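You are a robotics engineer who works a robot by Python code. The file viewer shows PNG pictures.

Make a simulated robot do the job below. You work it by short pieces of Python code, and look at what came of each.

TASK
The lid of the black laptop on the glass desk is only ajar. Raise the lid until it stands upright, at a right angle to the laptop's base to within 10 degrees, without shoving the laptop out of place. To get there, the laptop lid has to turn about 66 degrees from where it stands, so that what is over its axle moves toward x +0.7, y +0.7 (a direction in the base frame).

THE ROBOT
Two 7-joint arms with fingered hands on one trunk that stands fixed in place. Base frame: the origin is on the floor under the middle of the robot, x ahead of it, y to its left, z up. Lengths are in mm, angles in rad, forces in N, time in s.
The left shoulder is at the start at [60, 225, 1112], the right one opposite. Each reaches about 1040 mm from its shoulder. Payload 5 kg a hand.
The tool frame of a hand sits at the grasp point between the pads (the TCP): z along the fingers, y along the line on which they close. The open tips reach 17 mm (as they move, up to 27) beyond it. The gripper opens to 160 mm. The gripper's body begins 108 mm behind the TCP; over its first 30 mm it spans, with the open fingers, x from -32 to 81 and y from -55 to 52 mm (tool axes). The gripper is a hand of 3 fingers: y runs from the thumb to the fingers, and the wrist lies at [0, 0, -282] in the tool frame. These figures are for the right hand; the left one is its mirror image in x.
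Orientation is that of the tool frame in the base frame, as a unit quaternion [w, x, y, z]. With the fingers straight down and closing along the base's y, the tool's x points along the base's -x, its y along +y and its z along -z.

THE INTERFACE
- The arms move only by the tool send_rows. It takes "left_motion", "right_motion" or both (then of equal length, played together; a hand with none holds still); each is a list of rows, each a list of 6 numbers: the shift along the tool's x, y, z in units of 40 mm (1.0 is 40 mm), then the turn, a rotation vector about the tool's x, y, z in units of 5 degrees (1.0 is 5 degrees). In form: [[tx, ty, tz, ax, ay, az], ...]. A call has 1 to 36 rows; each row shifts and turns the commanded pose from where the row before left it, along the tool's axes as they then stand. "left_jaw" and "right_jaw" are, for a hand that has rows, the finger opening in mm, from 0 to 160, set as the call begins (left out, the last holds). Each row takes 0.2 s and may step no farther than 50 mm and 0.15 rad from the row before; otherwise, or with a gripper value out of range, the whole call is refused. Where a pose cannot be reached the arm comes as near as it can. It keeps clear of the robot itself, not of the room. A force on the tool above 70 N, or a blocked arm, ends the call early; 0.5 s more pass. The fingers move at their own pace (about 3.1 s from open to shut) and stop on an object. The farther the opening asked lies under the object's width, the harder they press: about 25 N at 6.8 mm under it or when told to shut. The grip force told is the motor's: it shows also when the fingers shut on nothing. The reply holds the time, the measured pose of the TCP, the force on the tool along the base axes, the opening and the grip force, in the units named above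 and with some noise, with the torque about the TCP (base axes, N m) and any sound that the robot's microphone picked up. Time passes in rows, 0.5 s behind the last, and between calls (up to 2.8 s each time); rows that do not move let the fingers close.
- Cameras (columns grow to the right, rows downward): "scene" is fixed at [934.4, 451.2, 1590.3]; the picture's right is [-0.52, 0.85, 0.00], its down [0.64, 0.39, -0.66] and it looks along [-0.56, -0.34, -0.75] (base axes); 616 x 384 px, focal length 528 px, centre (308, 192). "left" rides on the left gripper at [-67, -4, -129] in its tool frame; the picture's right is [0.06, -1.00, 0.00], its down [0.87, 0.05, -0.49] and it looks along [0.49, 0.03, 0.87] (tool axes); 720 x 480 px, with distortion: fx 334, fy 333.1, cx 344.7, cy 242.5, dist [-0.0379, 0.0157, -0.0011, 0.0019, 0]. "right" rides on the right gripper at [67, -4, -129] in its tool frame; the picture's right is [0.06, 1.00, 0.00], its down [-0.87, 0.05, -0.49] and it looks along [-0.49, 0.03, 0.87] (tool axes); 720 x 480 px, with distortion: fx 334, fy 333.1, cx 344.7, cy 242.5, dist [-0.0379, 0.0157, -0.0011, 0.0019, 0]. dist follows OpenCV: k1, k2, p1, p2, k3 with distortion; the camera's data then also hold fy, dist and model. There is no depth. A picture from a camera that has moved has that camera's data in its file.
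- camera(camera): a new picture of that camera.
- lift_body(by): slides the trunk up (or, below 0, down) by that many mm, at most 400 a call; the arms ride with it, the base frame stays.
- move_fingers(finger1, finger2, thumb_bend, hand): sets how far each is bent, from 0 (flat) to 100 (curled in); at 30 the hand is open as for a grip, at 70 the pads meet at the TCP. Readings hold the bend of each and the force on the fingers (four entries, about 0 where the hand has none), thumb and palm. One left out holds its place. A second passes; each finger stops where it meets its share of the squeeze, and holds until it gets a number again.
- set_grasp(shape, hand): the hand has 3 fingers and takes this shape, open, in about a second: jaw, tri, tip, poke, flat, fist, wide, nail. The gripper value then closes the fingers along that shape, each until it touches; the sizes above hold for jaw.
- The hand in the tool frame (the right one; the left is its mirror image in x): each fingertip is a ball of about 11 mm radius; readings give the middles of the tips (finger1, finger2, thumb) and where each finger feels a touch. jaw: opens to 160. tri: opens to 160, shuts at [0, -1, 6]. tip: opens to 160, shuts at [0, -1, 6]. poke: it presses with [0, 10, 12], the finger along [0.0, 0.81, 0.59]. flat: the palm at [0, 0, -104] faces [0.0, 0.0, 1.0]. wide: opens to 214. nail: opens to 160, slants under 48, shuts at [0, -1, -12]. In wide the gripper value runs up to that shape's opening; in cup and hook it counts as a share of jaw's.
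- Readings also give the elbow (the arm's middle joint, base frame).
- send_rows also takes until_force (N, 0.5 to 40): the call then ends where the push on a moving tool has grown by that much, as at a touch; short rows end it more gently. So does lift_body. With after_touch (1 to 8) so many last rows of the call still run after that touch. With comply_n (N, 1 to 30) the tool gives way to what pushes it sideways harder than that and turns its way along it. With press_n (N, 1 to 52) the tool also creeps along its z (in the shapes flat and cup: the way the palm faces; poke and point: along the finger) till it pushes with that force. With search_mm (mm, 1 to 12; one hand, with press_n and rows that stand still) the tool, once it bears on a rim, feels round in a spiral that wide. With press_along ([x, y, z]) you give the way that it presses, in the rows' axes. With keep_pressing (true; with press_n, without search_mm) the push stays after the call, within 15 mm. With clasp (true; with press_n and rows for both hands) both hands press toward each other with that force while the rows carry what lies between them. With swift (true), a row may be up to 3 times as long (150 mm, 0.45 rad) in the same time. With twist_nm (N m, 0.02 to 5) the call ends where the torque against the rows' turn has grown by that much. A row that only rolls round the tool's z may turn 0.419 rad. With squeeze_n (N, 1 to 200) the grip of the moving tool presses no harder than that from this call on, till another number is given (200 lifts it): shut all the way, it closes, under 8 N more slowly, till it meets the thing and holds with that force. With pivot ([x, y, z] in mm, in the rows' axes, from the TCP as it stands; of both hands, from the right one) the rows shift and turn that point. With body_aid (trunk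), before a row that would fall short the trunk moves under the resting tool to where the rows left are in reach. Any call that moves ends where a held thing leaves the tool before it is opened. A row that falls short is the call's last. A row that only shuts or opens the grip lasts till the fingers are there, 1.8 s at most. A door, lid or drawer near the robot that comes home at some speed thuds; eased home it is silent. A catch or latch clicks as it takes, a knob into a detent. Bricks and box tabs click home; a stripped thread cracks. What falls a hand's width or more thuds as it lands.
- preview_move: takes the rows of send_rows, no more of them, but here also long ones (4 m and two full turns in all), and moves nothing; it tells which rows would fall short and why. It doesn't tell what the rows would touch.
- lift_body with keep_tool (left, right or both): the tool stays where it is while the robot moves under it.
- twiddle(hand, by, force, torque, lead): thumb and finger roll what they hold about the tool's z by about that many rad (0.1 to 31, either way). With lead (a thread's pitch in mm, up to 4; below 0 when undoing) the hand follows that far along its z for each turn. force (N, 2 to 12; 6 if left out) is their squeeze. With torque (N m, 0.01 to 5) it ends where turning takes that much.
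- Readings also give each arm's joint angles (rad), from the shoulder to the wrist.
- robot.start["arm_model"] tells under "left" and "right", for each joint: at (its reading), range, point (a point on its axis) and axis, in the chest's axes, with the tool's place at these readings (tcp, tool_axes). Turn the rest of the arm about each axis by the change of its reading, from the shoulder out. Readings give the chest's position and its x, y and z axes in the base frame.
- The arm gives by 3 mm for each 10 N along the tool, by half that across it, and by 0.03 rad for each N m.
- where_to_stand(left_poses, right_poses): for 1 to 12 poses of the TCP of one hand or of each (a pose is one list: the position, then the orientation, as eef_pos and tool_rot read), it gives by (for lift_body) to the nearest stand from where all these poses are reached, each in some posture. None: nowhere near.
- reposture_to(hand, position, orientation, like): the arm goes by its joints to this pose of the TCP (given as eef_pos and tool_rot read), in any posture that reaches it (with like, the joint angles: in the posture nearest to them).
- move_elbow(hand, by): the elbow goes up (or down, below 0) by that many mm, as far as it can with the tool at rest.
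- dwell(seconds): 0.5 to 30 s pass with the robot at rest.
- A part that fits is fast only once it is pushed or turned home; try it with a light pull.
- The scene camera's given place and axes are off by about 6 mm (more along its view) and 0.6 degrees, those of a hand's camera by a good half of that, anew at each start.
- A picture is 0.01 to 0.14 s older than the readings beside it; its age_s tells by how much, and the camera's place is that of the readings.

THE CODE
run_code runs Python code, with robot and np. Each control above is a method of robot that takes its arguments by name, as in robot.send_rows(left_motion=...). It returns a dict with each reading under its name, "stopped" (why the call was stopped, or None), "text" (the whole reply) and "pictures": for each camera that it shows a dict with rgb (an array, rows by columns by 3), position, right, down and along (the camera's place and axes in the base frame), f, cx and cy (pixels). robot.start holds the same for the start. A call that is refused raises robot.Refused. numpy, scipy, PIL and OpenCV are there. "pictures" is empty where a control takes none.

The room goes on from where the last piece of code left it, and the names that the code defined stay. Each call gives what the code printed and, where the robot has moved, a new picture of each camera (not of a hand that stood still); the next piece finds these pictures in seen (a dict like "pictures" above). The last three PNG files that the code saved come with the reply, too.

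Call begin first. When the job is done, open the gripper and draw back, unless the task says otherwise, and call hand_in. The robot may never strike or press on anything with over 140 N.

Request:
begin()

```text
The code runs in /workdir/runs/start0.
time_s: 0.0
left_eef_pos: [591.4, 420.3, 1165.9]
left_tool_rot: [-0.001, 0.001, 1.0, 0.0]
left_wrist_force: [0.7, -0.7, 0.2]
left_wrist_torque: [0.01, 0.02, 0.01]
left_finger_gap: 159.8
left_finger_force: 0.0
left_shape: jaw
left_bend: [30.0, 30.0, 30.0]
left_finger forces: [0.0, 0.0, 0.1, 0.1, 0.0, 0.1]
left_fingertips: [[-15.8, 91.5, 6.3], [15.5, 90.3, 5.3], [0.0, -92.3, 4.9]]
left_joint angles: [0.113, 0.37, -0.021, 1.248, -0.897, 1.787, 0.904]
left_elbow: [238.8, 368.9, 1440.5]
right_eef_pos: [527.8, -49.9, 1130.1]
right_tool_rot: [0.0, 0.001, 1.0, -0.001]
right_wrist_force: [-0.1, -0.8, 0.4]
right_wrist_torque: [0.01, -0.02, -0.02]
right_finger_gap: 159.7
right_finger_force: 0.0
right_shape: jaw
right_bend: [30.0, 30.0, 30.0]
right_finger forces: [0.1, 0.1, 0.0, 0.1, 0.0, 0.0]
right_fingertips: [[14.9, 90.4, 7.1], [-14.7, 89.7, 6.8], [0.1, -91.2, 5.5]]
right_joint angles: [-0.513, 0.44, 0.007, 1.6, -0.768, 1.539, -1.384]
right_elbow: [237.9, -249.2, 1473.4]
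trunk travel left (down, up): [-500.0, 90.0]
chest position: [0.5, 1.9, 1111.4]
chest axes: [[1.0, 0.0002, -0.0001], [-0.0002, 1.0, -0.0001], [0.0001, 0.0001, 1.0]]
at 0 s; pictures: scene, right, left
```

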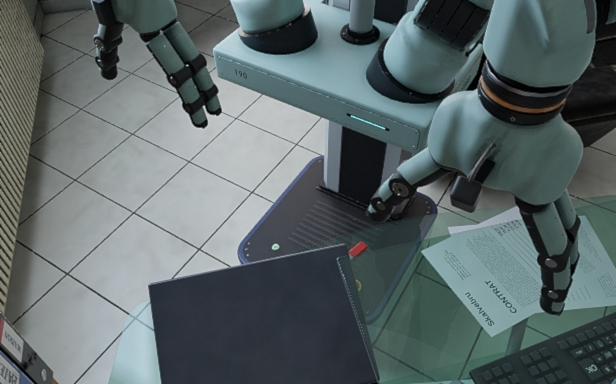

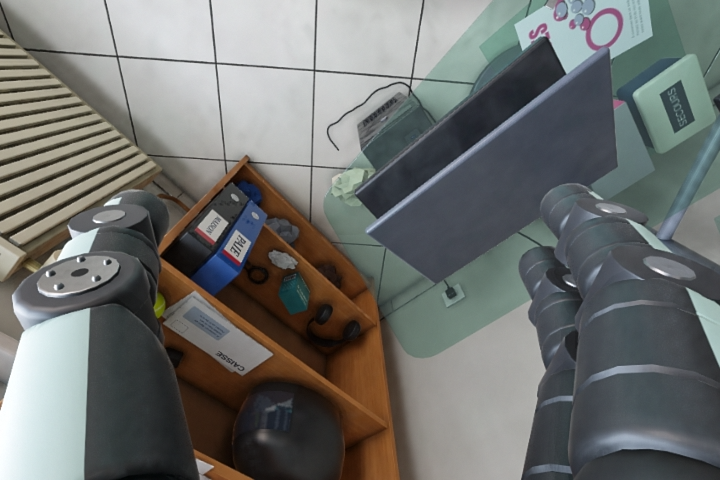

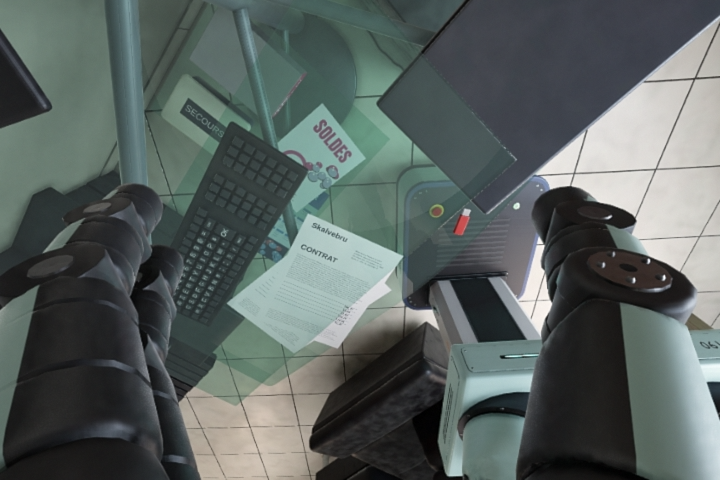

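```python
import numpy as np, cv2
from PIL import Image
S=robot.start
print(S.keys())
for k,p in S['pictures'].items():
    print(k,{a:(b if a!='rgb' else b.shape) for a,b in p.items()})
    Image.fromarray(p['rgb']).resize((p['rgb'].shape[1]*2,p['rgb'].shape[0]*2),Image.LANCZOS).save(f's_{k}.png')
print(S['arm_model'])
```

```text
dict_keys(['stopped', 'text', 'time_s', 'left_eef_pos', 'left_tool_rot', 'left_wrist_force', 'left_wrist_torque', 'left_finger_gap', 'left_finger_force', 'left_shape', 'left_bend', 'left_finger forces', 'left_fingertips', 'left_joint angles', 'left_elbow', 'right_eef_pos', 'right_tool_rot', 'right_wrist_force', 'right_wrist_torque', 'right_finger_gap', 'right_finger_force', 'right_shape', 'right_bend', 'right_finger forces', 'right_fingertips', 'right_joint angles', 'right_elbow', 'trunk travel left (down, up)', 'chest position', 'chest axes', 'pictures', 'arm_model'])
scene {'position': array([ 934.4,  451.2, 1590.3]), 'right': array([-0.5191,  0.8547,  0.    ]), 'down': array([ 0.6423,  0.3901, -0.6598]), 'along': array([-0.5639, -0.3425, -0.7514]), 'f': 527.5, 'cx': 308.0, 'cy': 192.0, 'age_s': 0.12, 'rgb': (384, 616, 3)}
right {'position': array([ 462.9,  -54.3, 1258.3]), 'right': array([-6.030e-02,  9.982e-01,  1.000e-04]), 'down': array([0.8694, 0.0525, 0.4914]), 'along': array([ 0.4905,  0.0297, -0.871 ]), 'f': 334.0, 'cx': 344.7, 'cy': 242.5, 'fy': 333.1, 'dist': array([-0.0379,  0.0157, -0.0011,  0.0019,  0.    ]), 'model': 'radial', 'age_s': 0.103, 'rgb': (480, 720, 3)}
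left {'position': array([ 658.6,  415.3, 1295.3]), 'right': array([-6.36e-02, -9.98e-01,  6.00e-04]), 'down': array([-0.8693,  0.0557,  0.4913]), 'along': array([-0.4903,  0.0307, -0.871 ]), 'f': 334.0, 'cx': 344.7, 'cy': 242.5, 'fy': 333.1, 'dist': array([-0.0379,  0.0157, -0.0011,  0.0019,  0.    ]), 'model': 'radial', 'age_s': 0.089, 'rgb': (480, 720, 3)}
{'left': {'at': [0.1131, 0.37001, -0.02182, 1.24756, -0.89658, 1.78669, 0.90338], 'range': [[-2.25147, 2.25147], [-1.46608, 2.05949], [-2.56563, 2.56563], [0.03491, 2.56563], [-2.86234, 2.86234], [-2.86234, 2.86234], [-3.00197, 3.00197]], 'point': [[59.9, 166.2, -160.3], [59.9, 224.7, 0.1], [103.2, 267.9, 104.0], [240.1, 368.3, 331.4], [353.9, 393.9, 357.8], [591.8, 420.1, 336.3], [591.8, 420.1, 266.3]], 'axis': [[-0.0001, 0.3428, 0.9394], [-0.1128, 0.9334, -0.3406], [-0.3592, -0.3579, -0.8619], [-0.1329, 0.9337, -0.3324], [-0.99, -0.1091, 0.0894], [-0.5351, 0.6808, 0.5002], [-0.0002, -0.0001, 1.0]], 'slides': [False, False, False, False, False, False, False], 'tcp': [591.8, 420.2, 54.6], 'tool_axes': [[-1.0, 0.0015, -0.0002], [0.0014, 1.0, 0.0001], [0.0002, 0.0001, -1.0]]}, 'right': {'at': [-0.51295, 0.4393, 0.00628, 1.60134, -0.76829, 1.53938, -1.38405], 'range': [[-2.25147, 2.25147], [-1.46608, 2.05949], [-2.56563, 2.56563], [0.03491, 2.56563], [-2.86234, 2.86234], [-2.86234, 2.86234], [-3.00197, 3.00197]], 'point': [[59.9, -166.3, -160.4], [59.9, -224.9, 0.1], [104.6, -238.7, 111.1], [239.3, -248.7, 360.8], [342.1, -187.9, 365.4], [528.1, -50.6, 299.8], [528.1, -50.6, 229.8]], 'axis': [[0.0001, 0.343, -0.9394], [-0.4907, 0.8185, 0.2988], [0.3706, -0.1143, 0.9218], [-0.4957, 0.8149, 0.3004], [0.7738, 0.5714, -0.2733], [-0.1589, 0.8516, -0.4996], [0.0, 0.0007, -1.0]], 'slides': [False, False, False, False, False, False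, False], 'tcp': [528.1, -50.4, 18.0], 'tool_axes': [[-1.0, 0.0022, 0.0], [0.0022, 1.0, 0.0007], [0.0, 0.0007, -1.0]]}}
at 0 s; pictures: s_scene.png, s_right.png, s_left.png
```

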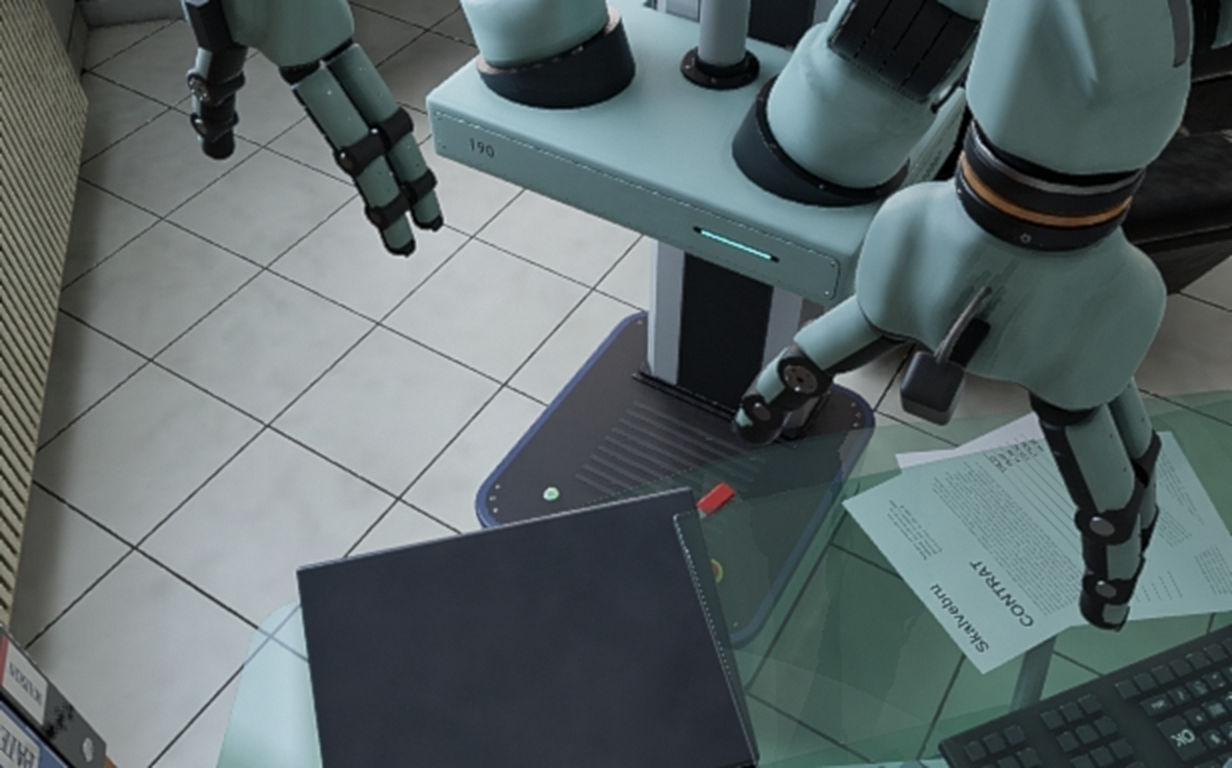

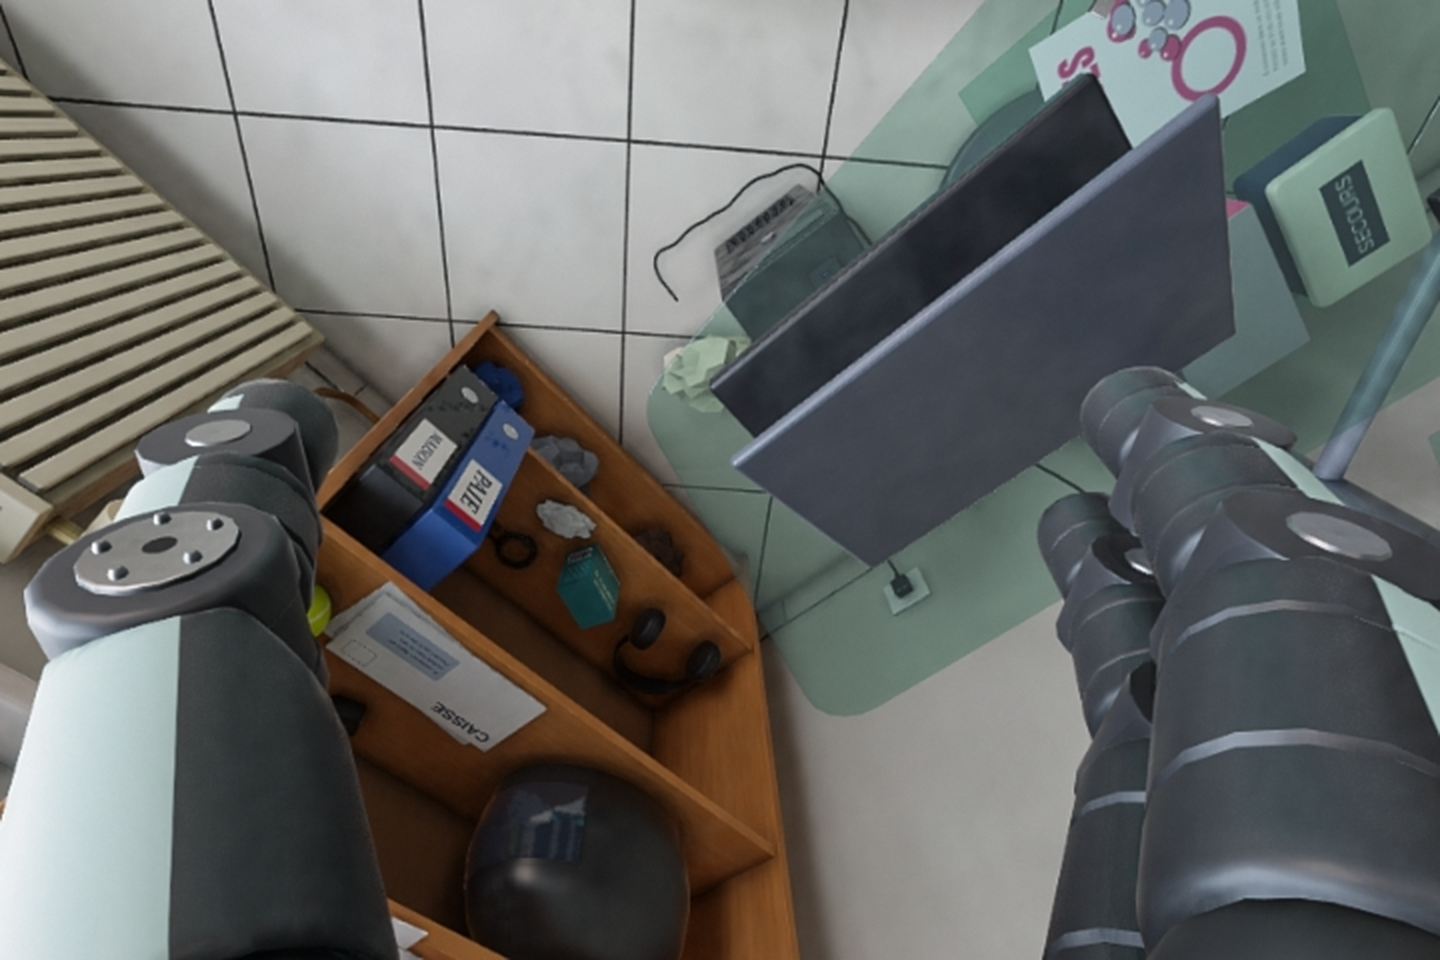

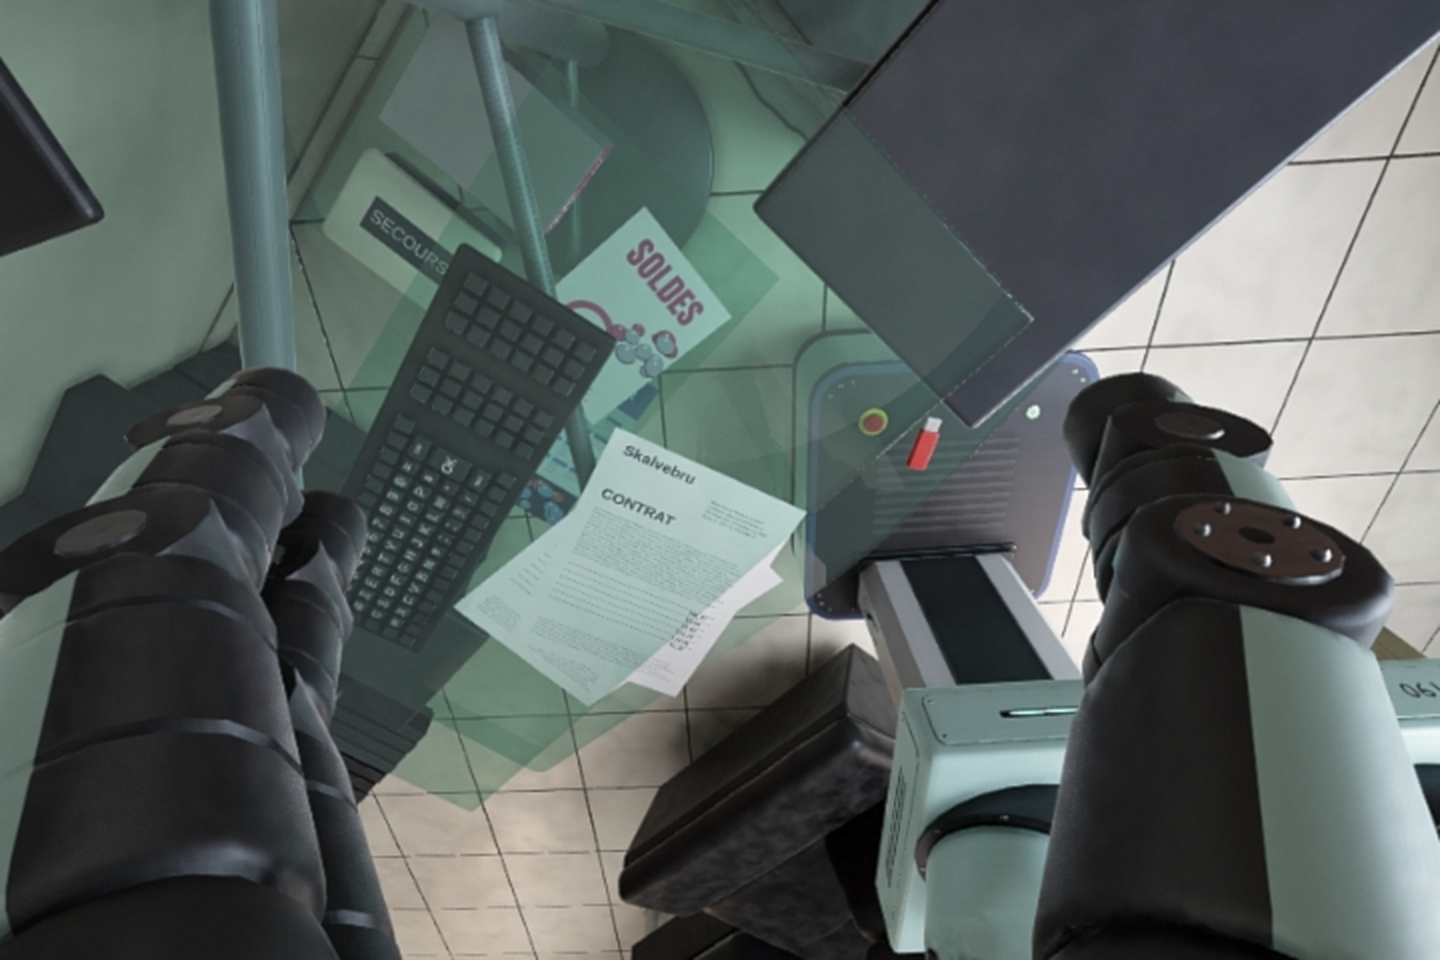

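```python
from scipy.spatial.transform import Rotation as Rot
def ray(p,u,v):
    if 'dist' in p:
        K=np.array([[p['f'],0,p['cx']],[0,p['fy'],p['cy']],[0,0,1]])
        x,y=cv2.undistortPoints(np.array([[[u,v]]],float),K,np.array(p['dist']))[0,0]
    else:
        x,y=(u-p['cx'])/p['f'],(v-p['cy'])/p['f']
    d=x*np.array(p['right'])+y*np.array(p['down'])+np.array(p['along'])
    return np.array(p['position'],float),d/np.linalg.norm(d)
def proj(p,X):
    X=np.atleast_2d(X)-p['position']
    c=np.stack([X@p['right'],X@p['down'],X@p['along']],1)
    if 'dist' in p:
        K=np.array([[p['f'],0,p['cx']],[0,p['fy'],p['cy']],[0,0,1]])
        return cv2.projectPoints(c,np.zeros(3),np.zeros(3),K,np.array(p['dist']))[0][:,0]
    return np.stack([c[:,0]/c[:,2]*p['f']+p['cx'],c[:,1]/c[:,2]*p['f']+p['cy']],1)
def tri(rays):
    A=np.zeros((3,3));b=np.zeros(3)
    for o,d in rays:
        M=np.eye(3)-np.outer(d,d);A+=M;b+=M@o
    X=np.linalg.solve(A,b)
    return X,[round(float(np.linalg.norm(np.cross(X-o,d))),1) for o,d in rays]
def onz(p,u,v,z):
    o,d=ray(p,u,v);return o+d*(z-o[2])/d[2]
P0=S['pictures']
sc,ri,le=P0['scene'],P0['right'],P0['left']
np.set_printoptions(precision=1,suppress=True)
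print('lid FL',tri([ray(sc,345,244),ray(ri,607.5,47.5),ray(le,486,214)]))
print('lid FR',tri([ray(sc,149,285),ray(ri,366,231)]))
print('lid BL',tri([ray(sc,378.5,382),ray(ri,618,166),ray(le,377.5,104)]))
print('base FL',tri([ray(sc,337.5,258.5),ray(ri,545,36.5),ray(le,516.5,160)]))
print('paper',tri([ray(sc,422,251),ray(le,403,256)]),tri([ray(sc,492,336),ray(le,307,214)]))
print('kbd',tri([ray(sc,470,372),ray(le,308,168)]))
```

```text
lid FL (array([440.5, 225. , 846.6]), [5.0, 4.6, 5.0])
lid FR (array([679.2, -10.5, 836.9]), [0.5, 0.5])
lid BL (array([589.9, 374.8, 753.5]), [4.5, 6.3, 5.4])
base FL (array([457.9, 187.2, 791.4]), [32.0, 31.5, 52.0])
paper (array([319.6, 330.5, 754.1]), [5.2, 5.2]) (array([388.4, 508.8, 694.8]), [2.5, 2.5])
kbd (array([488.8, 494.2, 723.5]), [4.4, 4.4])
at 0 s; pictures: none, as the robot has not moved
```

```python
last=dict(S)
def q2R(q): return Rot.from_quat([q[1],q[2],q[3],q[0]]).as_matrix()
def R2q(R):
    q=Rot.from_matrix(R).as_quat();return [float(q[3]),float(q[0]),float(q[1]),float(q[2])]
def pose(h): return np.array(last[h+'_eef_pos'],float),q2R(last[h+'_tool_rot'])
def frame(z,y):
    z=np.array(z,float);z/=np.linalg.norm(z);y=np.array(y,float);y-=z*(y@z);y/=np.linalg.norm(y)
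    return np.stack([np.cross(y,z),y,z],1)
def rows_through(p,R,poses):
    rows=[]
    for p2,R2 in poses:
        t=R.T@(p2-p)/40; a=np.degrees(Rot.from_matrix(R.T@R2).as_rotvec())/5
        rows.append([float(v) for v in list(t)+list(a)]);p,R=p2,R2
    return rows
def line(p,R,p2,R2,mm=25,rad=0.08,n=None):
    rv=Rot.from_matrix(R.T@R2).as_rotvec()
    if n is None: n=max(1,int(np.ceil(max(np.linalg.norm(p2-p)/mm,np.linalg.norm(rv)/rad))))
    return [(p+(p2-p)*i/n,R@Rot.from_rotvec(rv*i/n).as_matrix()) for i in range(1,n+1)]
def upd(r,h=None):
    global last
    last.update({k:v for k,v in r.items() if k!='pictures'})
    if h: print('t',r['time_s'],'stop',r['stopped'],h,r[h+'_eef_pos'],r[h+'_tool_rot'],'F',r[h+'_wrist_force'],'T',r[h+'_wrist_torque'],'gap',r[h+'_finger_gap'],'ff',r[h+'_finger forces'],'elbow',r[h+'_elbow'])
    for l in r['text'].split('\n'):
        if any(w in l.lower() for w in ['sound','heard','short','click','thud']): print('   !',l)
    return r
def plan(h,p2,R2=None,**k):
    p,R=pose(h)
    if R2 is None:R2=R
    return rows_through(p,R,line(p,R,np.array(p2,float),R2,**k))
def go(h,p2,R2=None,mm=25,rad=0.08,jaw=None,**kw):
    rows=plan(h,p2,R2,mm=mm,rad=rad)
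    for i in range(0,len(rows),36):
        a={h+'_motion':rows[i:i+36]}
        if jaw is not None:a[h+'_jaw']=jaw
        r=upd(robot.send_rows(**a,**kw),h)
        if r['stopped']:break
    return r
def prev(h,p2,R2=None,**k):
    print(robot.preview_move(**{h+'_motion':plan(h,p2,R2,**k)})['text'])
def cam(c): return robot.camera(camera=c)['pictures'][c]
def save(p,name,s=2,box=None):
    im=p['rgb'] if box is None else p['rgb'][box[1]:box[3],box[0]:box[2]]
    Image.fromarray(im).resize((im.shape[1]*s,im.shape[0]*s),Image.LANCZOS).save(name)
pL,RL=pose('left')
R2=Rot.from_euler('z',-45,degrees=True).as_matrix()@RL
prev('left',[480,450,1190],R2)
r=go('left',[480,450,1190],R2)
print(r['text'])
```

```text
every row is in reach
left fingertips at the last pose, as now bent (base frame): [[556.0, 504.0, 1185.0], [534.0, 525.0, 1185.0], [415.0, 385.0, 1185.0]]
t 2.4 stop None left [479.9, 448.9, 1190.4] [0.002, 0.384, 0.923, 0.001] F [0.6, 0.0, 0.7] T [-0.02, -0.02, 0.03] gap 159.8 ff [0.0, 0.0, 0.0, 0.1, 0.0, 0.0] elbow [133.2, 374.9, 1478.6]
time_s: 2.4
left_eef_pos: [479.9, 448.9, 1190.4]
left_tool_rot: [0.002, 0.384, 0.923, 0.001]
left_wrist_force: [0.6, 0.0, 0.7]
left_wrist_torque: [-0.02, -0.02, 0.03]
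left_finger_gap: 159.8
left_finger_force: 0.0
left_shape: jaw
left_bend: [30.0, 30.0, 30.0]
left_finger forces: [0.0, 0.0, 0.0, 0.1, 0.0, 0.0]
left_fingertips: [[-15.8, 91.5, 6.3], [15.5, 90.3, 5.3], [0.0, -92.3, 4.9]]
left_joint angles: [0.215, 0.087, 0.009, 1.541, -0.878, 1.735, 0.077]
left_elbow: [133.2, 374.9, 1478.6]
right_eef_pos: [527.5, -49.8, 1130.2]
right_tool_rot: [0.0, 0.001, 1.0, -0.001]
right_wrist_force: [0.5, -0.4, -0.2]
right_wrist_torque: [-0.01, 0.01, -0.01]
right_finger_gap: 159.7
right_finger_force: 0.1
right_shape: jaw
right_bend: [30.0, 30.0, 30.0]
right_finger forces: [0.1, 0.0, 0.0, 0.0, 0.1, 0.0]
right_fingertips: [[14.9, 90.4, 7.1], [-14.7, 89.7, 6.8], [0.1, -91.2, 5.5]]
right_joint angles: [-0.513, 0.44, 0.007, 1.6, -0.768, 1.539, -1.384]
right_elbow: [237.1, -247.8, 1476.7]
left joints allow a turn about the tool's z of: [2.967, -2.967]
trunk travel left (down, up): [-500.0, 90.0]
chest position: [0.1, 1.9, 1111.4]
chest axes: [[1.0, 0.0, 0.0003], [0.0, 1.0, -0.0001], [-0.0003, 0.0001, 1.0]]
at 2 s; pictures: scene, left
```

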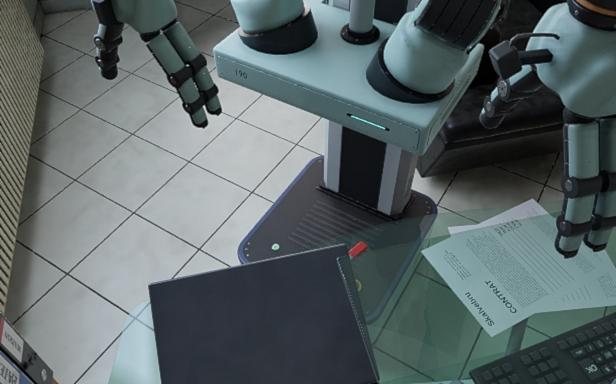

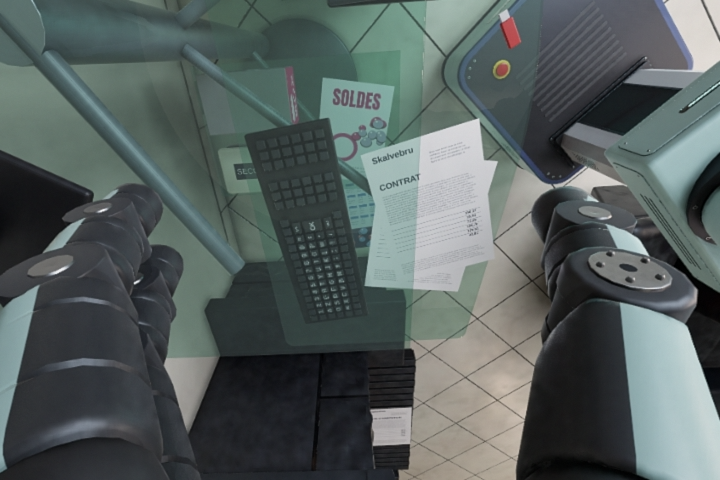

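```python
le2=seen['left']
print('dark',tri([ray(le,51,107),ray(le2,93,194)]))
print('paper',tri([ray(sc,422,251),ray(le,403,256),ray(le2,479,119)]),tri([ray(sc,492,336),ray(le,307,214),ray(le2,361,154)]))
print('kbd',tri([ray(sc,470,372),ray(le,308,168),ray(le2,329,118)]))
print('usb',tri([ray(sc,358,249),ray(le,461,225),ray(le2,511,32)]))
nv=np.array([1,1,0])/2**.5; ev=np.array([1,-1,0])/2**.5; up=np.array([0,0,1.])
a=np.radians(15)
RLs=frame(ev*np.cos(a)-up*np.sin(a),nv)
prev('left',[400,450,1000],RLs)
```

```text
dark (array([ 639.2,  661.7, 1002.9]), [0.5, 0.5])
paper (array([289.5, 321.4, 710.5]), [8.0, 3.2, 4.8]) (array([399.1, 503.6, 712.7]), [6.2, 1.2, 6.7])
kbd (array([485. , 492.6, 713.7]), [6.8, 2.7, 5.0])
usb (array([362.7, 214. , 728.3]), [7.1, 1.6, 5.9])
every row is in reach
left fingertips at the last pose, as now bent (base frame): [[471.0, 509.0, 1013.0], [465.0, 515.0, 984.0], [339.0, 383.0, 999.0]]
at 2 s; pictures: scene
```

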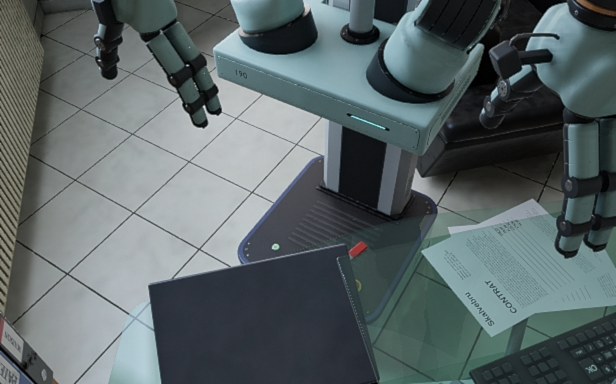

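```python
r=go('left',[400,450,1100],RLs)
r=go('left',[400,450,950],RLs)
```

```text
t 6.3 stop None left [401.3, 451.7, 1100.8] [0.561, 0.302, 0.736, -0.231] F [-0.6, 0.2, 0.5] T [-0.01, 0.0, -0.02] gap 159.8 ff [0.0, 0.1, 0.0, 0.1, 0.0, 0.0] elbow [122.1, 431.9, 1448.4]
t 8.0 stop stopped in row 7 (left hand): the force on the tool passed its limit at 76 N (the readings are from after the stop); the commanded pose is now the measured one left [403.3, 450.3, 1005.4] [0.6, 0.356, 0.698, -0.164] F [1.1, 1.6, 3.6] T [0.24, -0.24, 0.02] gap 159.9 ff [0.0, 3.6, 0.0, 0.1, 0.0, 0.0] elbow [177.3, 490.3, 1393.0]
at 8 s; hardest force stop 76 N; pictures: scene, left
```

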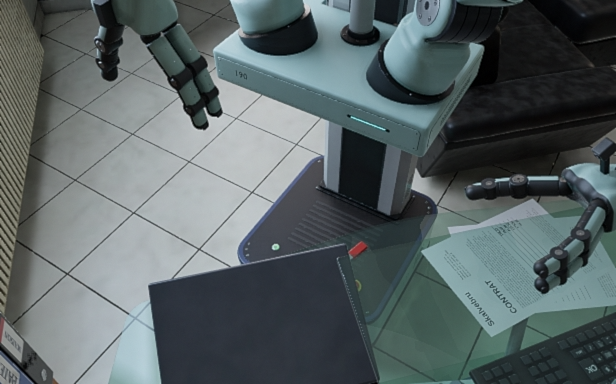

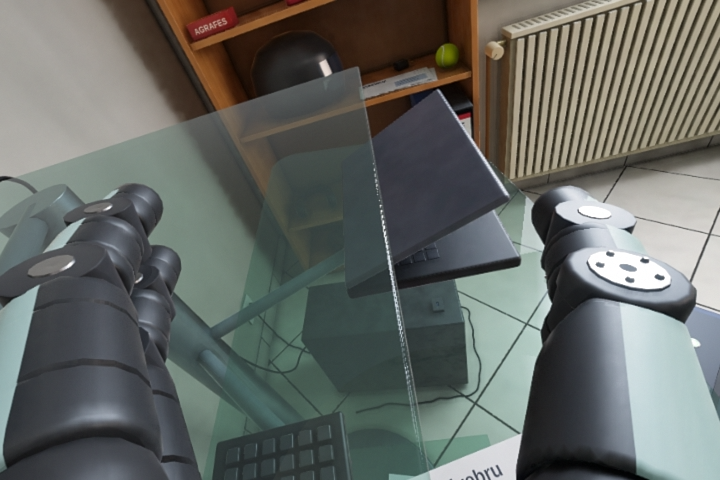

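```python
le3=seen['left']; save(le3,'a.png')
p,R=pose('left')
print(last['text'])
print([p+R@np.array(t) for t in last['left_fingertips']])
r=go('left',p+[0,0,70],R,mm=12)
```

```text
time_s: 8.0
left_eef_pos: [403.3, 450.3, 1005.4]
left_tool_rot: [0.6, 0.356, 0.698, -0.164]
left_wrist_force: [1.1, 1.6, 3.6]
left_wrist_torque: [0.24, -0.24, 0.02]
left_finger_gap: 159.9
left_finger_force: 0.1
left_shape: jaw
left_bend: [30.0, 28.0, 30.0]
left_finger forces: [0.0, 3.6, 0.0, 0.1, 0.0, 0.0]
left_fingertips: [[-15.8, 91.5, 6.3], [14.9, 92.8, 6.4], [0.0, -92.3, 4.9]]
left_touch: [-, [22.3, 90.7, 6.1], -]
left_joint angles: [0.836, 0.403, -0.475, 2.129, 0.553, 1.861, -2.105]
left_elbow: [177.3, 490.3, 1393.0]
right_eef_pos: [527.6, -51.1, 1130.5]
right_tool_rot: [0.0, 0.001, 1.0, -0.001]
right_wrist_force: [-0.7, -0.5, 0.8]
right_wrist_torque: [0.02, -0.04, -0.01]
right_finger_gap: 159.8
right_finger_force: 0.0
right_shape: jaw
right_bend: [30.0, 30.0, 30.0]
right_finger forces: [0.0, 0.0, 0.1, 0.0, 0.0, 0.0]
right_fingertips: [[14.8, 89.9, 5.6], [-15.8, 90.0, 5.4], [0.1, -91.2, 5.5]]
right_joint angles: [-0.513, 0.44, 0.007, 1.597, -0.77, 1.545, -1.386]
right_elbow: [239.8, -246.6, 1471.8]
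left joints allow a turn about the tool's z of: [1.047, -5.934]
trunk travel left (down, up): [-502.0, 88.0]
chest position: [0.6, -0.9, 1111.7]
chest axes: [[1.0, 0.0, 0.0008], [0.0, 1.0, 0.0009], [-0.0008, -0.0009, 1.0]]
stops so far: 1, the hardest at 76 N
stopped in row 7 (left hand): the force on the tool passed its limit at 76 N (the readings are from after the stop); the commanded pose is now the measured one
[array([ 471.7,  504.8, 1037.2]), array([ 471.8,  514.9, 1008.1]), array([342.8, 383.1, 986. ])]
t 9.6 stop None left [405.6, 451.9, 1073.7] [0.592, 0.342, 0.707, -0.182] F [0.5, 0.3, 0.8] T [0.02, -0.01, 0.03] gap 159.8 ff [0.0, 0.0, 0.0, 0.0, 0.0, 0.1] elbow [136.4, 454.0, 1436.5]
at 10 s; pictures: scene, left, a.png
```

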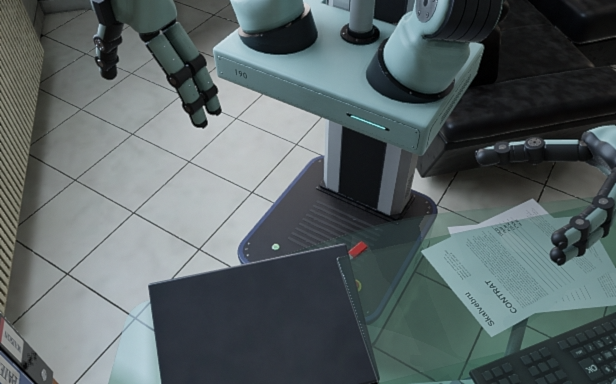

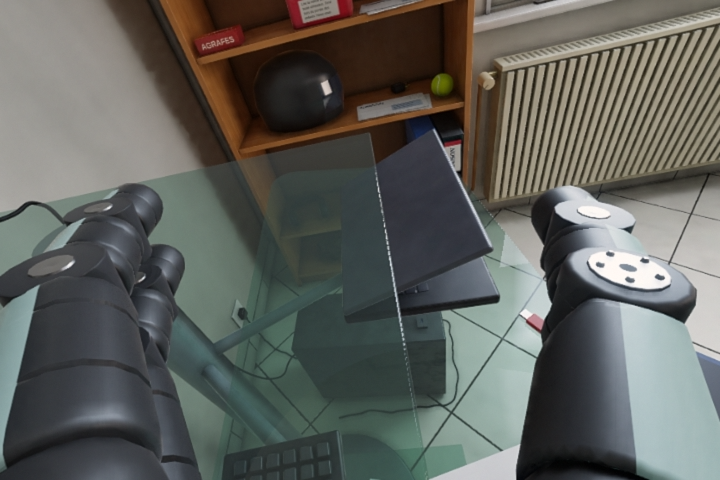

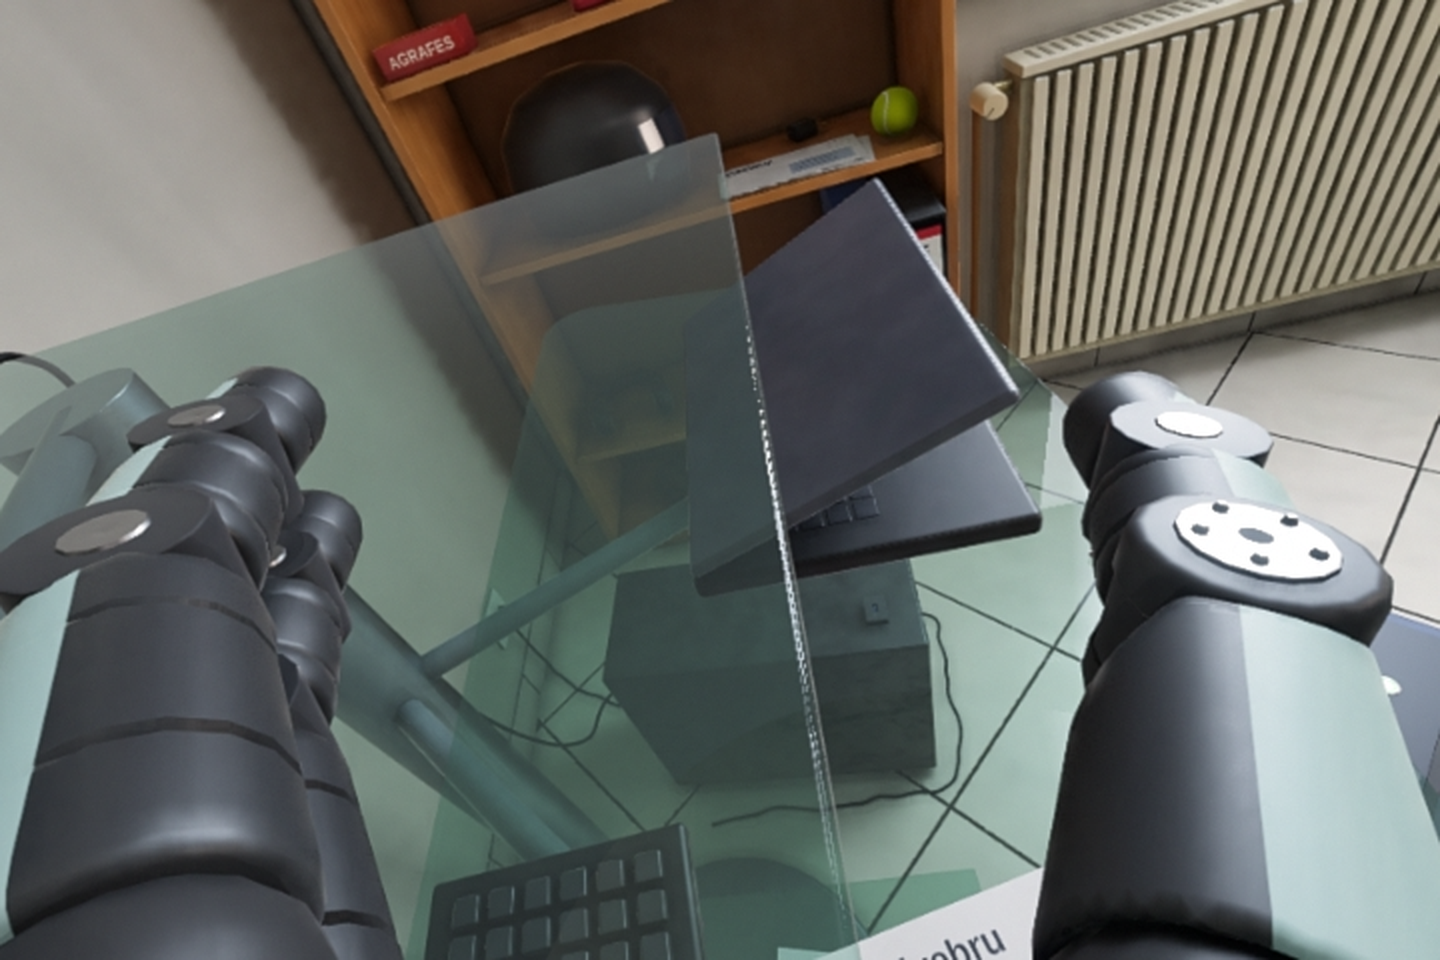

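```python
le4=seen['left']; save(le4,'a.png',4,(320,100,540,340)); save(le3,'b.png',4,(320,60,540,310))
def ne(X): X=np.array(X);return np.array([X@nv,X@ev,X[2]])
def W(n,e,z): return nv*n+ev*e+up*z
X,res=tri([ray(sc,337.5,258.5),ray(le,516.5,160),ray(le3,358,67),ray(le4,369,132)]);print('shelf corner',X,ne(X),res)
for nm,p,uv in [('le3 front edge',le3,(428,470)),('le3 side',le3,(0,178)),('le4 front',le4,(428,470)),('le4 side',le4,(0,204)),('le side',le,(423,53)),('le front',le,(440,228)),('sc side',sc,(376,382)),('dark',le2,(0,150)),('dark',le,(0,30)),('dark',le,(0,127))]:
    print(nm,ne(onz(p,*uv,X[2])))
for nm,rs in [('lid FL',[ray(sc,345,244),ray(ri,607.5,47.5),ray(le,486,214),ray(le3,508,197),ray(le4,493,249)]),
 ('lid FR',[ray(sc,149,285),ray(ri,366,231),ray(le3,438,89),ray(le4,434,129)]),
 ('lid BL',[ray(ri,618,166),ray(le,377.5,104),ray(le3,347,289),ray(le4,344,316)]),
 ('base FL',[ray(ri,545,36.5),ray(le3,520,258),ray(le4,499,296)])]:
    X,res=tri(rs);print(nm,X,ne(X),res)
```

```text
shelf corner [566.6 268.6 999.9] [590.5 210.7 999.9] [9.3, 2.2, 5.5, 2.5]
le3 front edge [ 583.7 -122.9  999.9]
le3 side [1034.6  205.6  999.9]
le4 front [ 585.7 -109.4  999.9]
le4 side [1111.9  234.   999.9]
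le side [715.3 213.9 999.9]
le front [589.  122.  999.9]
sc side [772.4 211.8 999.9]
dark [994.5  33.7 999.9]
dark [969.   12.8 999.9]
dark [950.4 -64.7 999.9]
lid FL [436.1 221.7 846.4] [465.1 151.6 846.4] [9.4, 4.9, 5.1, 9.1, 4.5]
lid FR [673.3 -13.6 849.5] [466.5 485.7 849.5] [12.3, 1.4, 9.5, 3.6]
lid BL [582.5 369.6 751.5] [673.3 150.6 751.5] [8.7, 8.6, 9.9, 3.4]
base FL [418.7 206.3 747.1] [441.9 150.2 747.1] [4.5, 6.0, 2.8]
at 10 s; pictures: a.png, b.png
```

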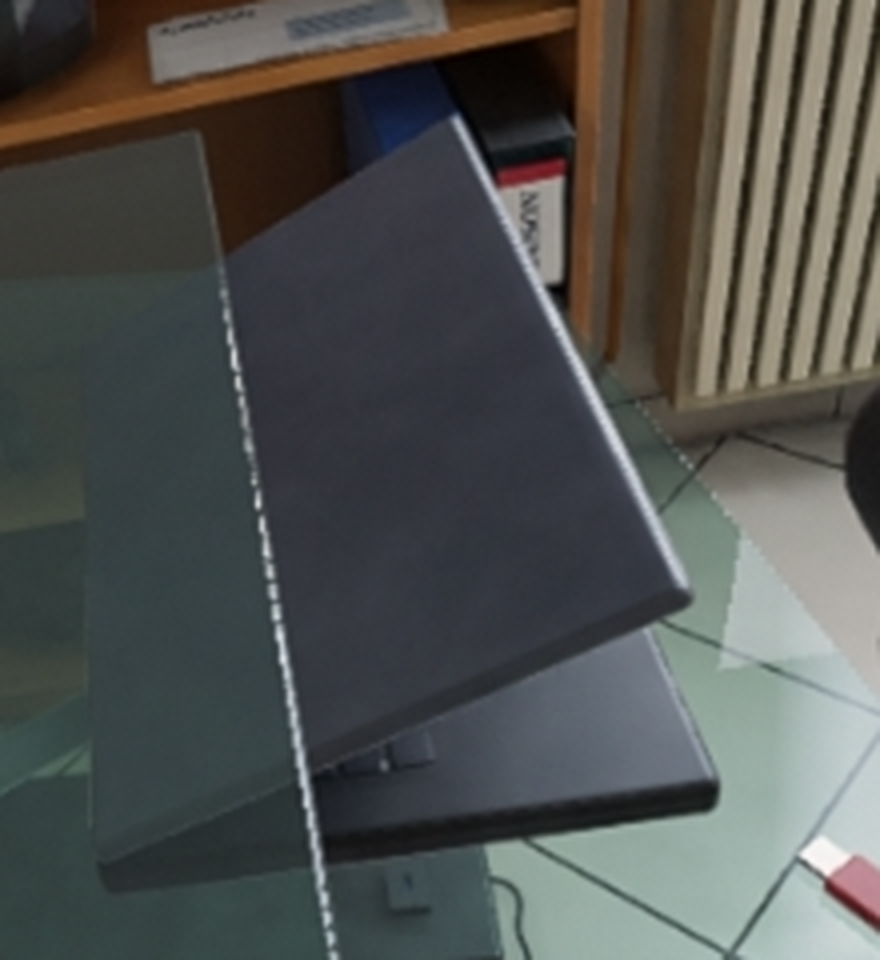

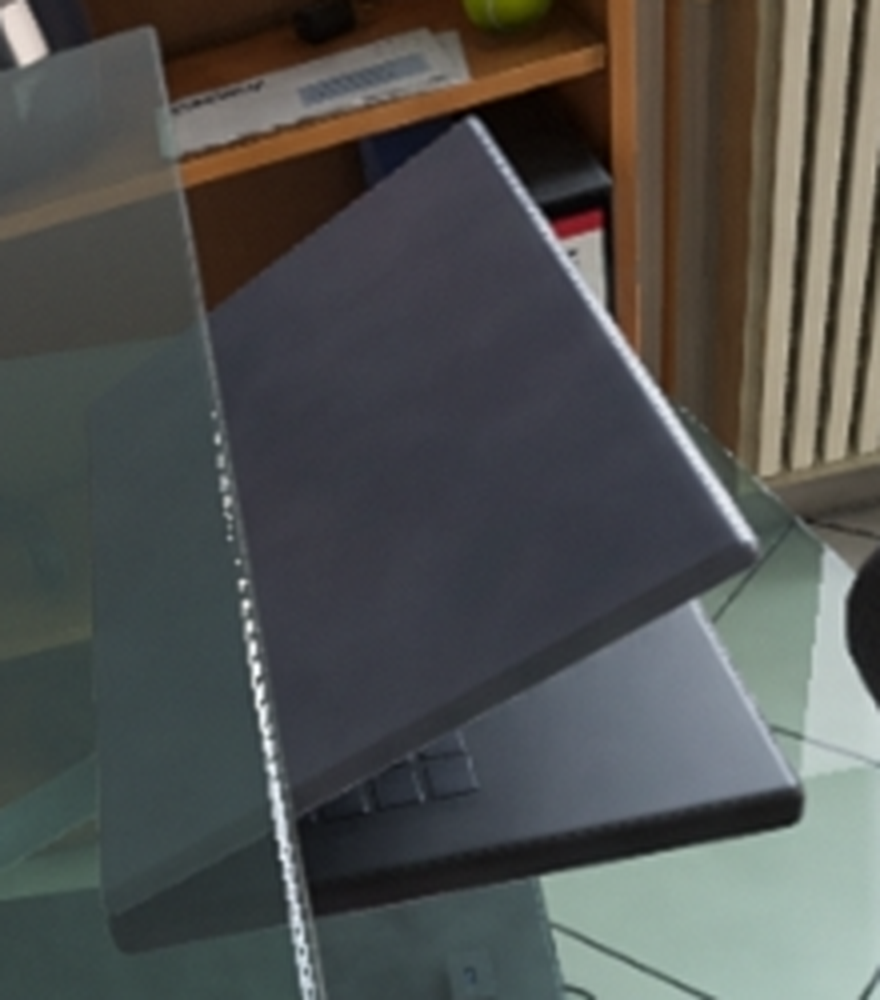

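```python
Hn,Hz,E0=670.,750.,328.
def U(t): t=np.radians(t);return -np.cos(t)*nv+np.sin(t)*up
def M(t): t=np.radians(t);return np.sin(t)*nv+np.cos(t)*up
def arc(t,r,d,lean=0): return W(Hn,E0,Hz)+r*U(t)+d*M(t),frame(-U(t+lean),M(t+lean))
p,R=pose('right')
pp,Rp=arc(24,330,10)
print(pp,R2q(Rp))
ps=[(pp+[0,0,120],Rp),(pp,Rp),arc(24,215,10)]+[arc(t,215,25) for t in range(30,96,6)]+[arc(90,330,0)]
print(robot.preview_move(right_motion=rows_through(p,R,ps))['text'])
```

```text
[495.4  31.5 893.4] [0.20842433531956087, 0.32094533156493416, 0.7748305722443938, 0.5031808570570816]
right hand would fall short: row 1, 2, 3, 13, 14, 15 (row 1: joint 4 at its end (1 is at the shoulder); short by 18.0 mm and 0.175 rad; no clear posture reaches the last pose from here; it does with the tool turned by [0.367, -0.367, 0.0] rad about the base axes; with body_aid the robot looks for a place from which the rows are in reach)
right fingertips at the last pose, as now bent (base frame): [[758.0, 316.0, 1075.0], [779.0, 295.0, 1075.0], [640.0, 177.0, 1076.0]]
at 10 s; pictures: scene
```

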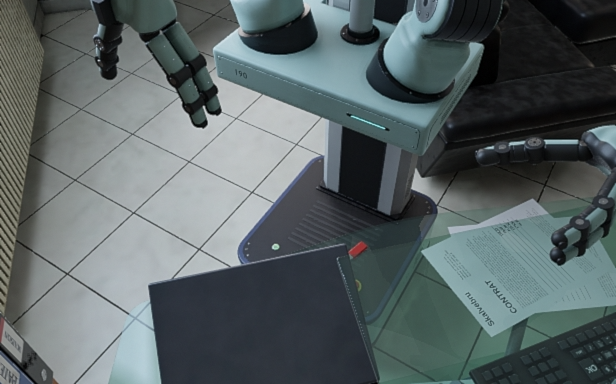

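```python
r=upd(robot.lift_body(by=75),'right')
p,R=pose('right')
def tilt(t): return np.interp(t,[24,90],[27,58])
def arc2(t,r,d): return arc(t,r,d,tilt(t)-t)
pp,Rp=arc2(24,310,10)
ps=[arc(45,360,10,10),(pp,Rp),arc2(24,215,10)]+[arc2(t,215,25) for t in range(30,96,6)]+[arc2(80,300,0)]
print([np.round(x[0]) for x in ps])
print(robot.preview_move(right_motion=rows_through(p,R,ps))['text'])
```

```text
t 11.1 stop None right [527.5, -48.5, 1202.6] [0.0, 0.001, 1.0, -0.001] F [0.2, -0.2, -0.5] T [0.0, 0.01, 0.03] gap 159.8 ff [0.0, 0.0, 0.0, 0.0, 0.0, 0.0] elbow [238.6, -249.9, 1549.6]
[array([ 531.,   67., 1012.]), array([508.,  44., 885.]), array([570., 106., 847.]), array([583., 119., 879.]), array([593., 129., 897.]), array([605., 141., 912.]), array([617., 153., 927.]), array([631., 167., 939.]), array([645., 181., 949.]), array([660., 196., 957.]), array([676., 212., 962.]), array([691., 228., 965.]), array([707., 244., 966.]), array([723., 260., 965.]), array([ 669.,  205., 1045.])]
every row is in reach
right fingertips at the last pose, as now bent (base frame): [[713.0, 268.0, 1097.0], [734.0, 247.0, 1097.0], [620.0, 154.0, 989.0]]
at 11 s; pictures: scene, right, left
```

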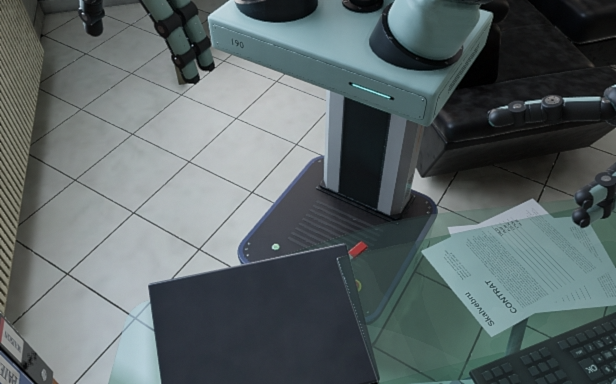

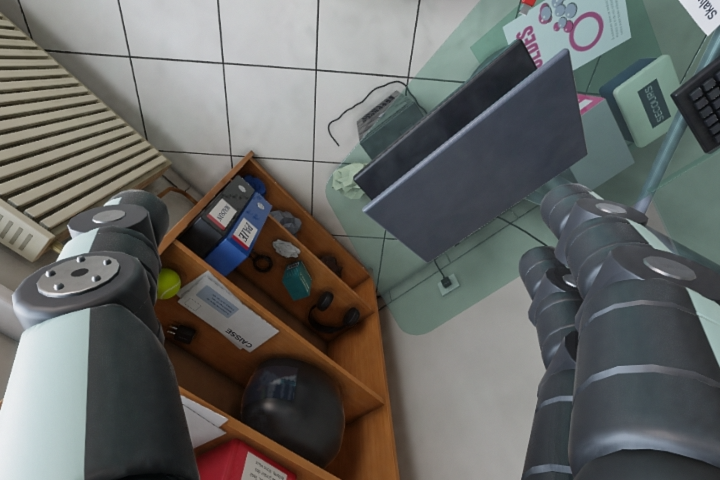

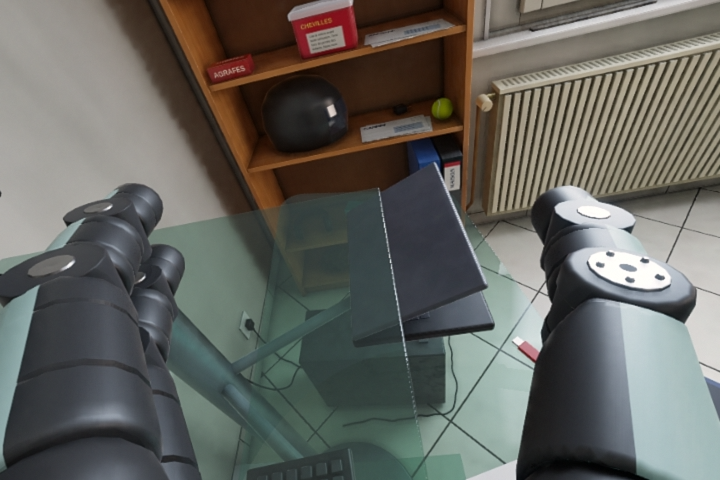

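```python
ri2=seen['right']; le5=seen['left']
r=go('right',*ps[0],mm=18,rad=0.06,jaw=80)
print(r['right_fingertips'],r['right_bend'],r['right_joint angles'])
```

```text
t 15.0 stop None right [531.9, 65.6, 1013.6] [0.112, 0.366, 0.881, 0.279] F [-0.5, 1.4, -0.7] T [-0.02, 0.01, -0.03] gap 80.0 ff [0.0, 0.1, 0.0, 0.1, 0.1, 0.0] elbow [265.9, -191.3, 1531.4]
[[14.6, 50.3, 6.5], [-14.5, 50.4, 6.6], [-0.4, -52.1, 5.4]] [50.0, 50.0, 50.0] [-0.656, 0.59, -0.218, 2.236, -0.171, -0.108, -0.131]
at 15 s; pictures: scene, right
```

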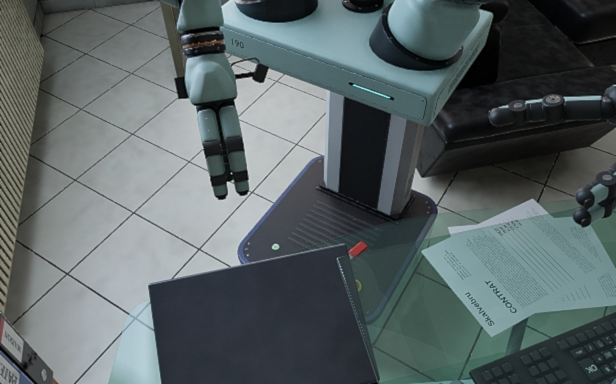

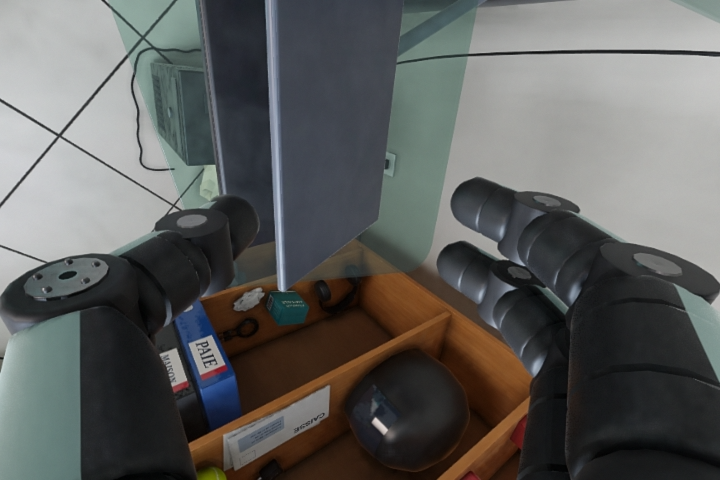

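```python
ri3=seen['right']
r=go('right',pp,Rp,mm=12,rad=0.05)
print(r['right_fingertips'],r['right_bend'],r['right_joint angles'])
ri4=cam('right'); le6=cam('left'); save(ri4,'a.png'); save(le6,'b.png',3,(300,100,660,400))
```

```text
t 17.8 stop None right [508.4, 44.6, 886.7] [0.199, 0.327, 0.788, 0.482] F [-0.1, -0.4, 0.4] T [0.02, 0.02, -0.02] gap 80.0 ff [0.0, 0.1, 0.0, 0.0, 0.1, 0.1] elbow [426.9, -198.2, 1350.0]
[[14.6, 50.3, 6.5], [-14.5, 50.4, 6.6], [-0.4, -52.1, 5.4]] [50.0, 50.0, 50.0] [-0.222, 1.115, -0.115, 2.443, 0.038, -1.539, 0.042]
at 18 s; pictures: scene, right, a.png, b.png
```

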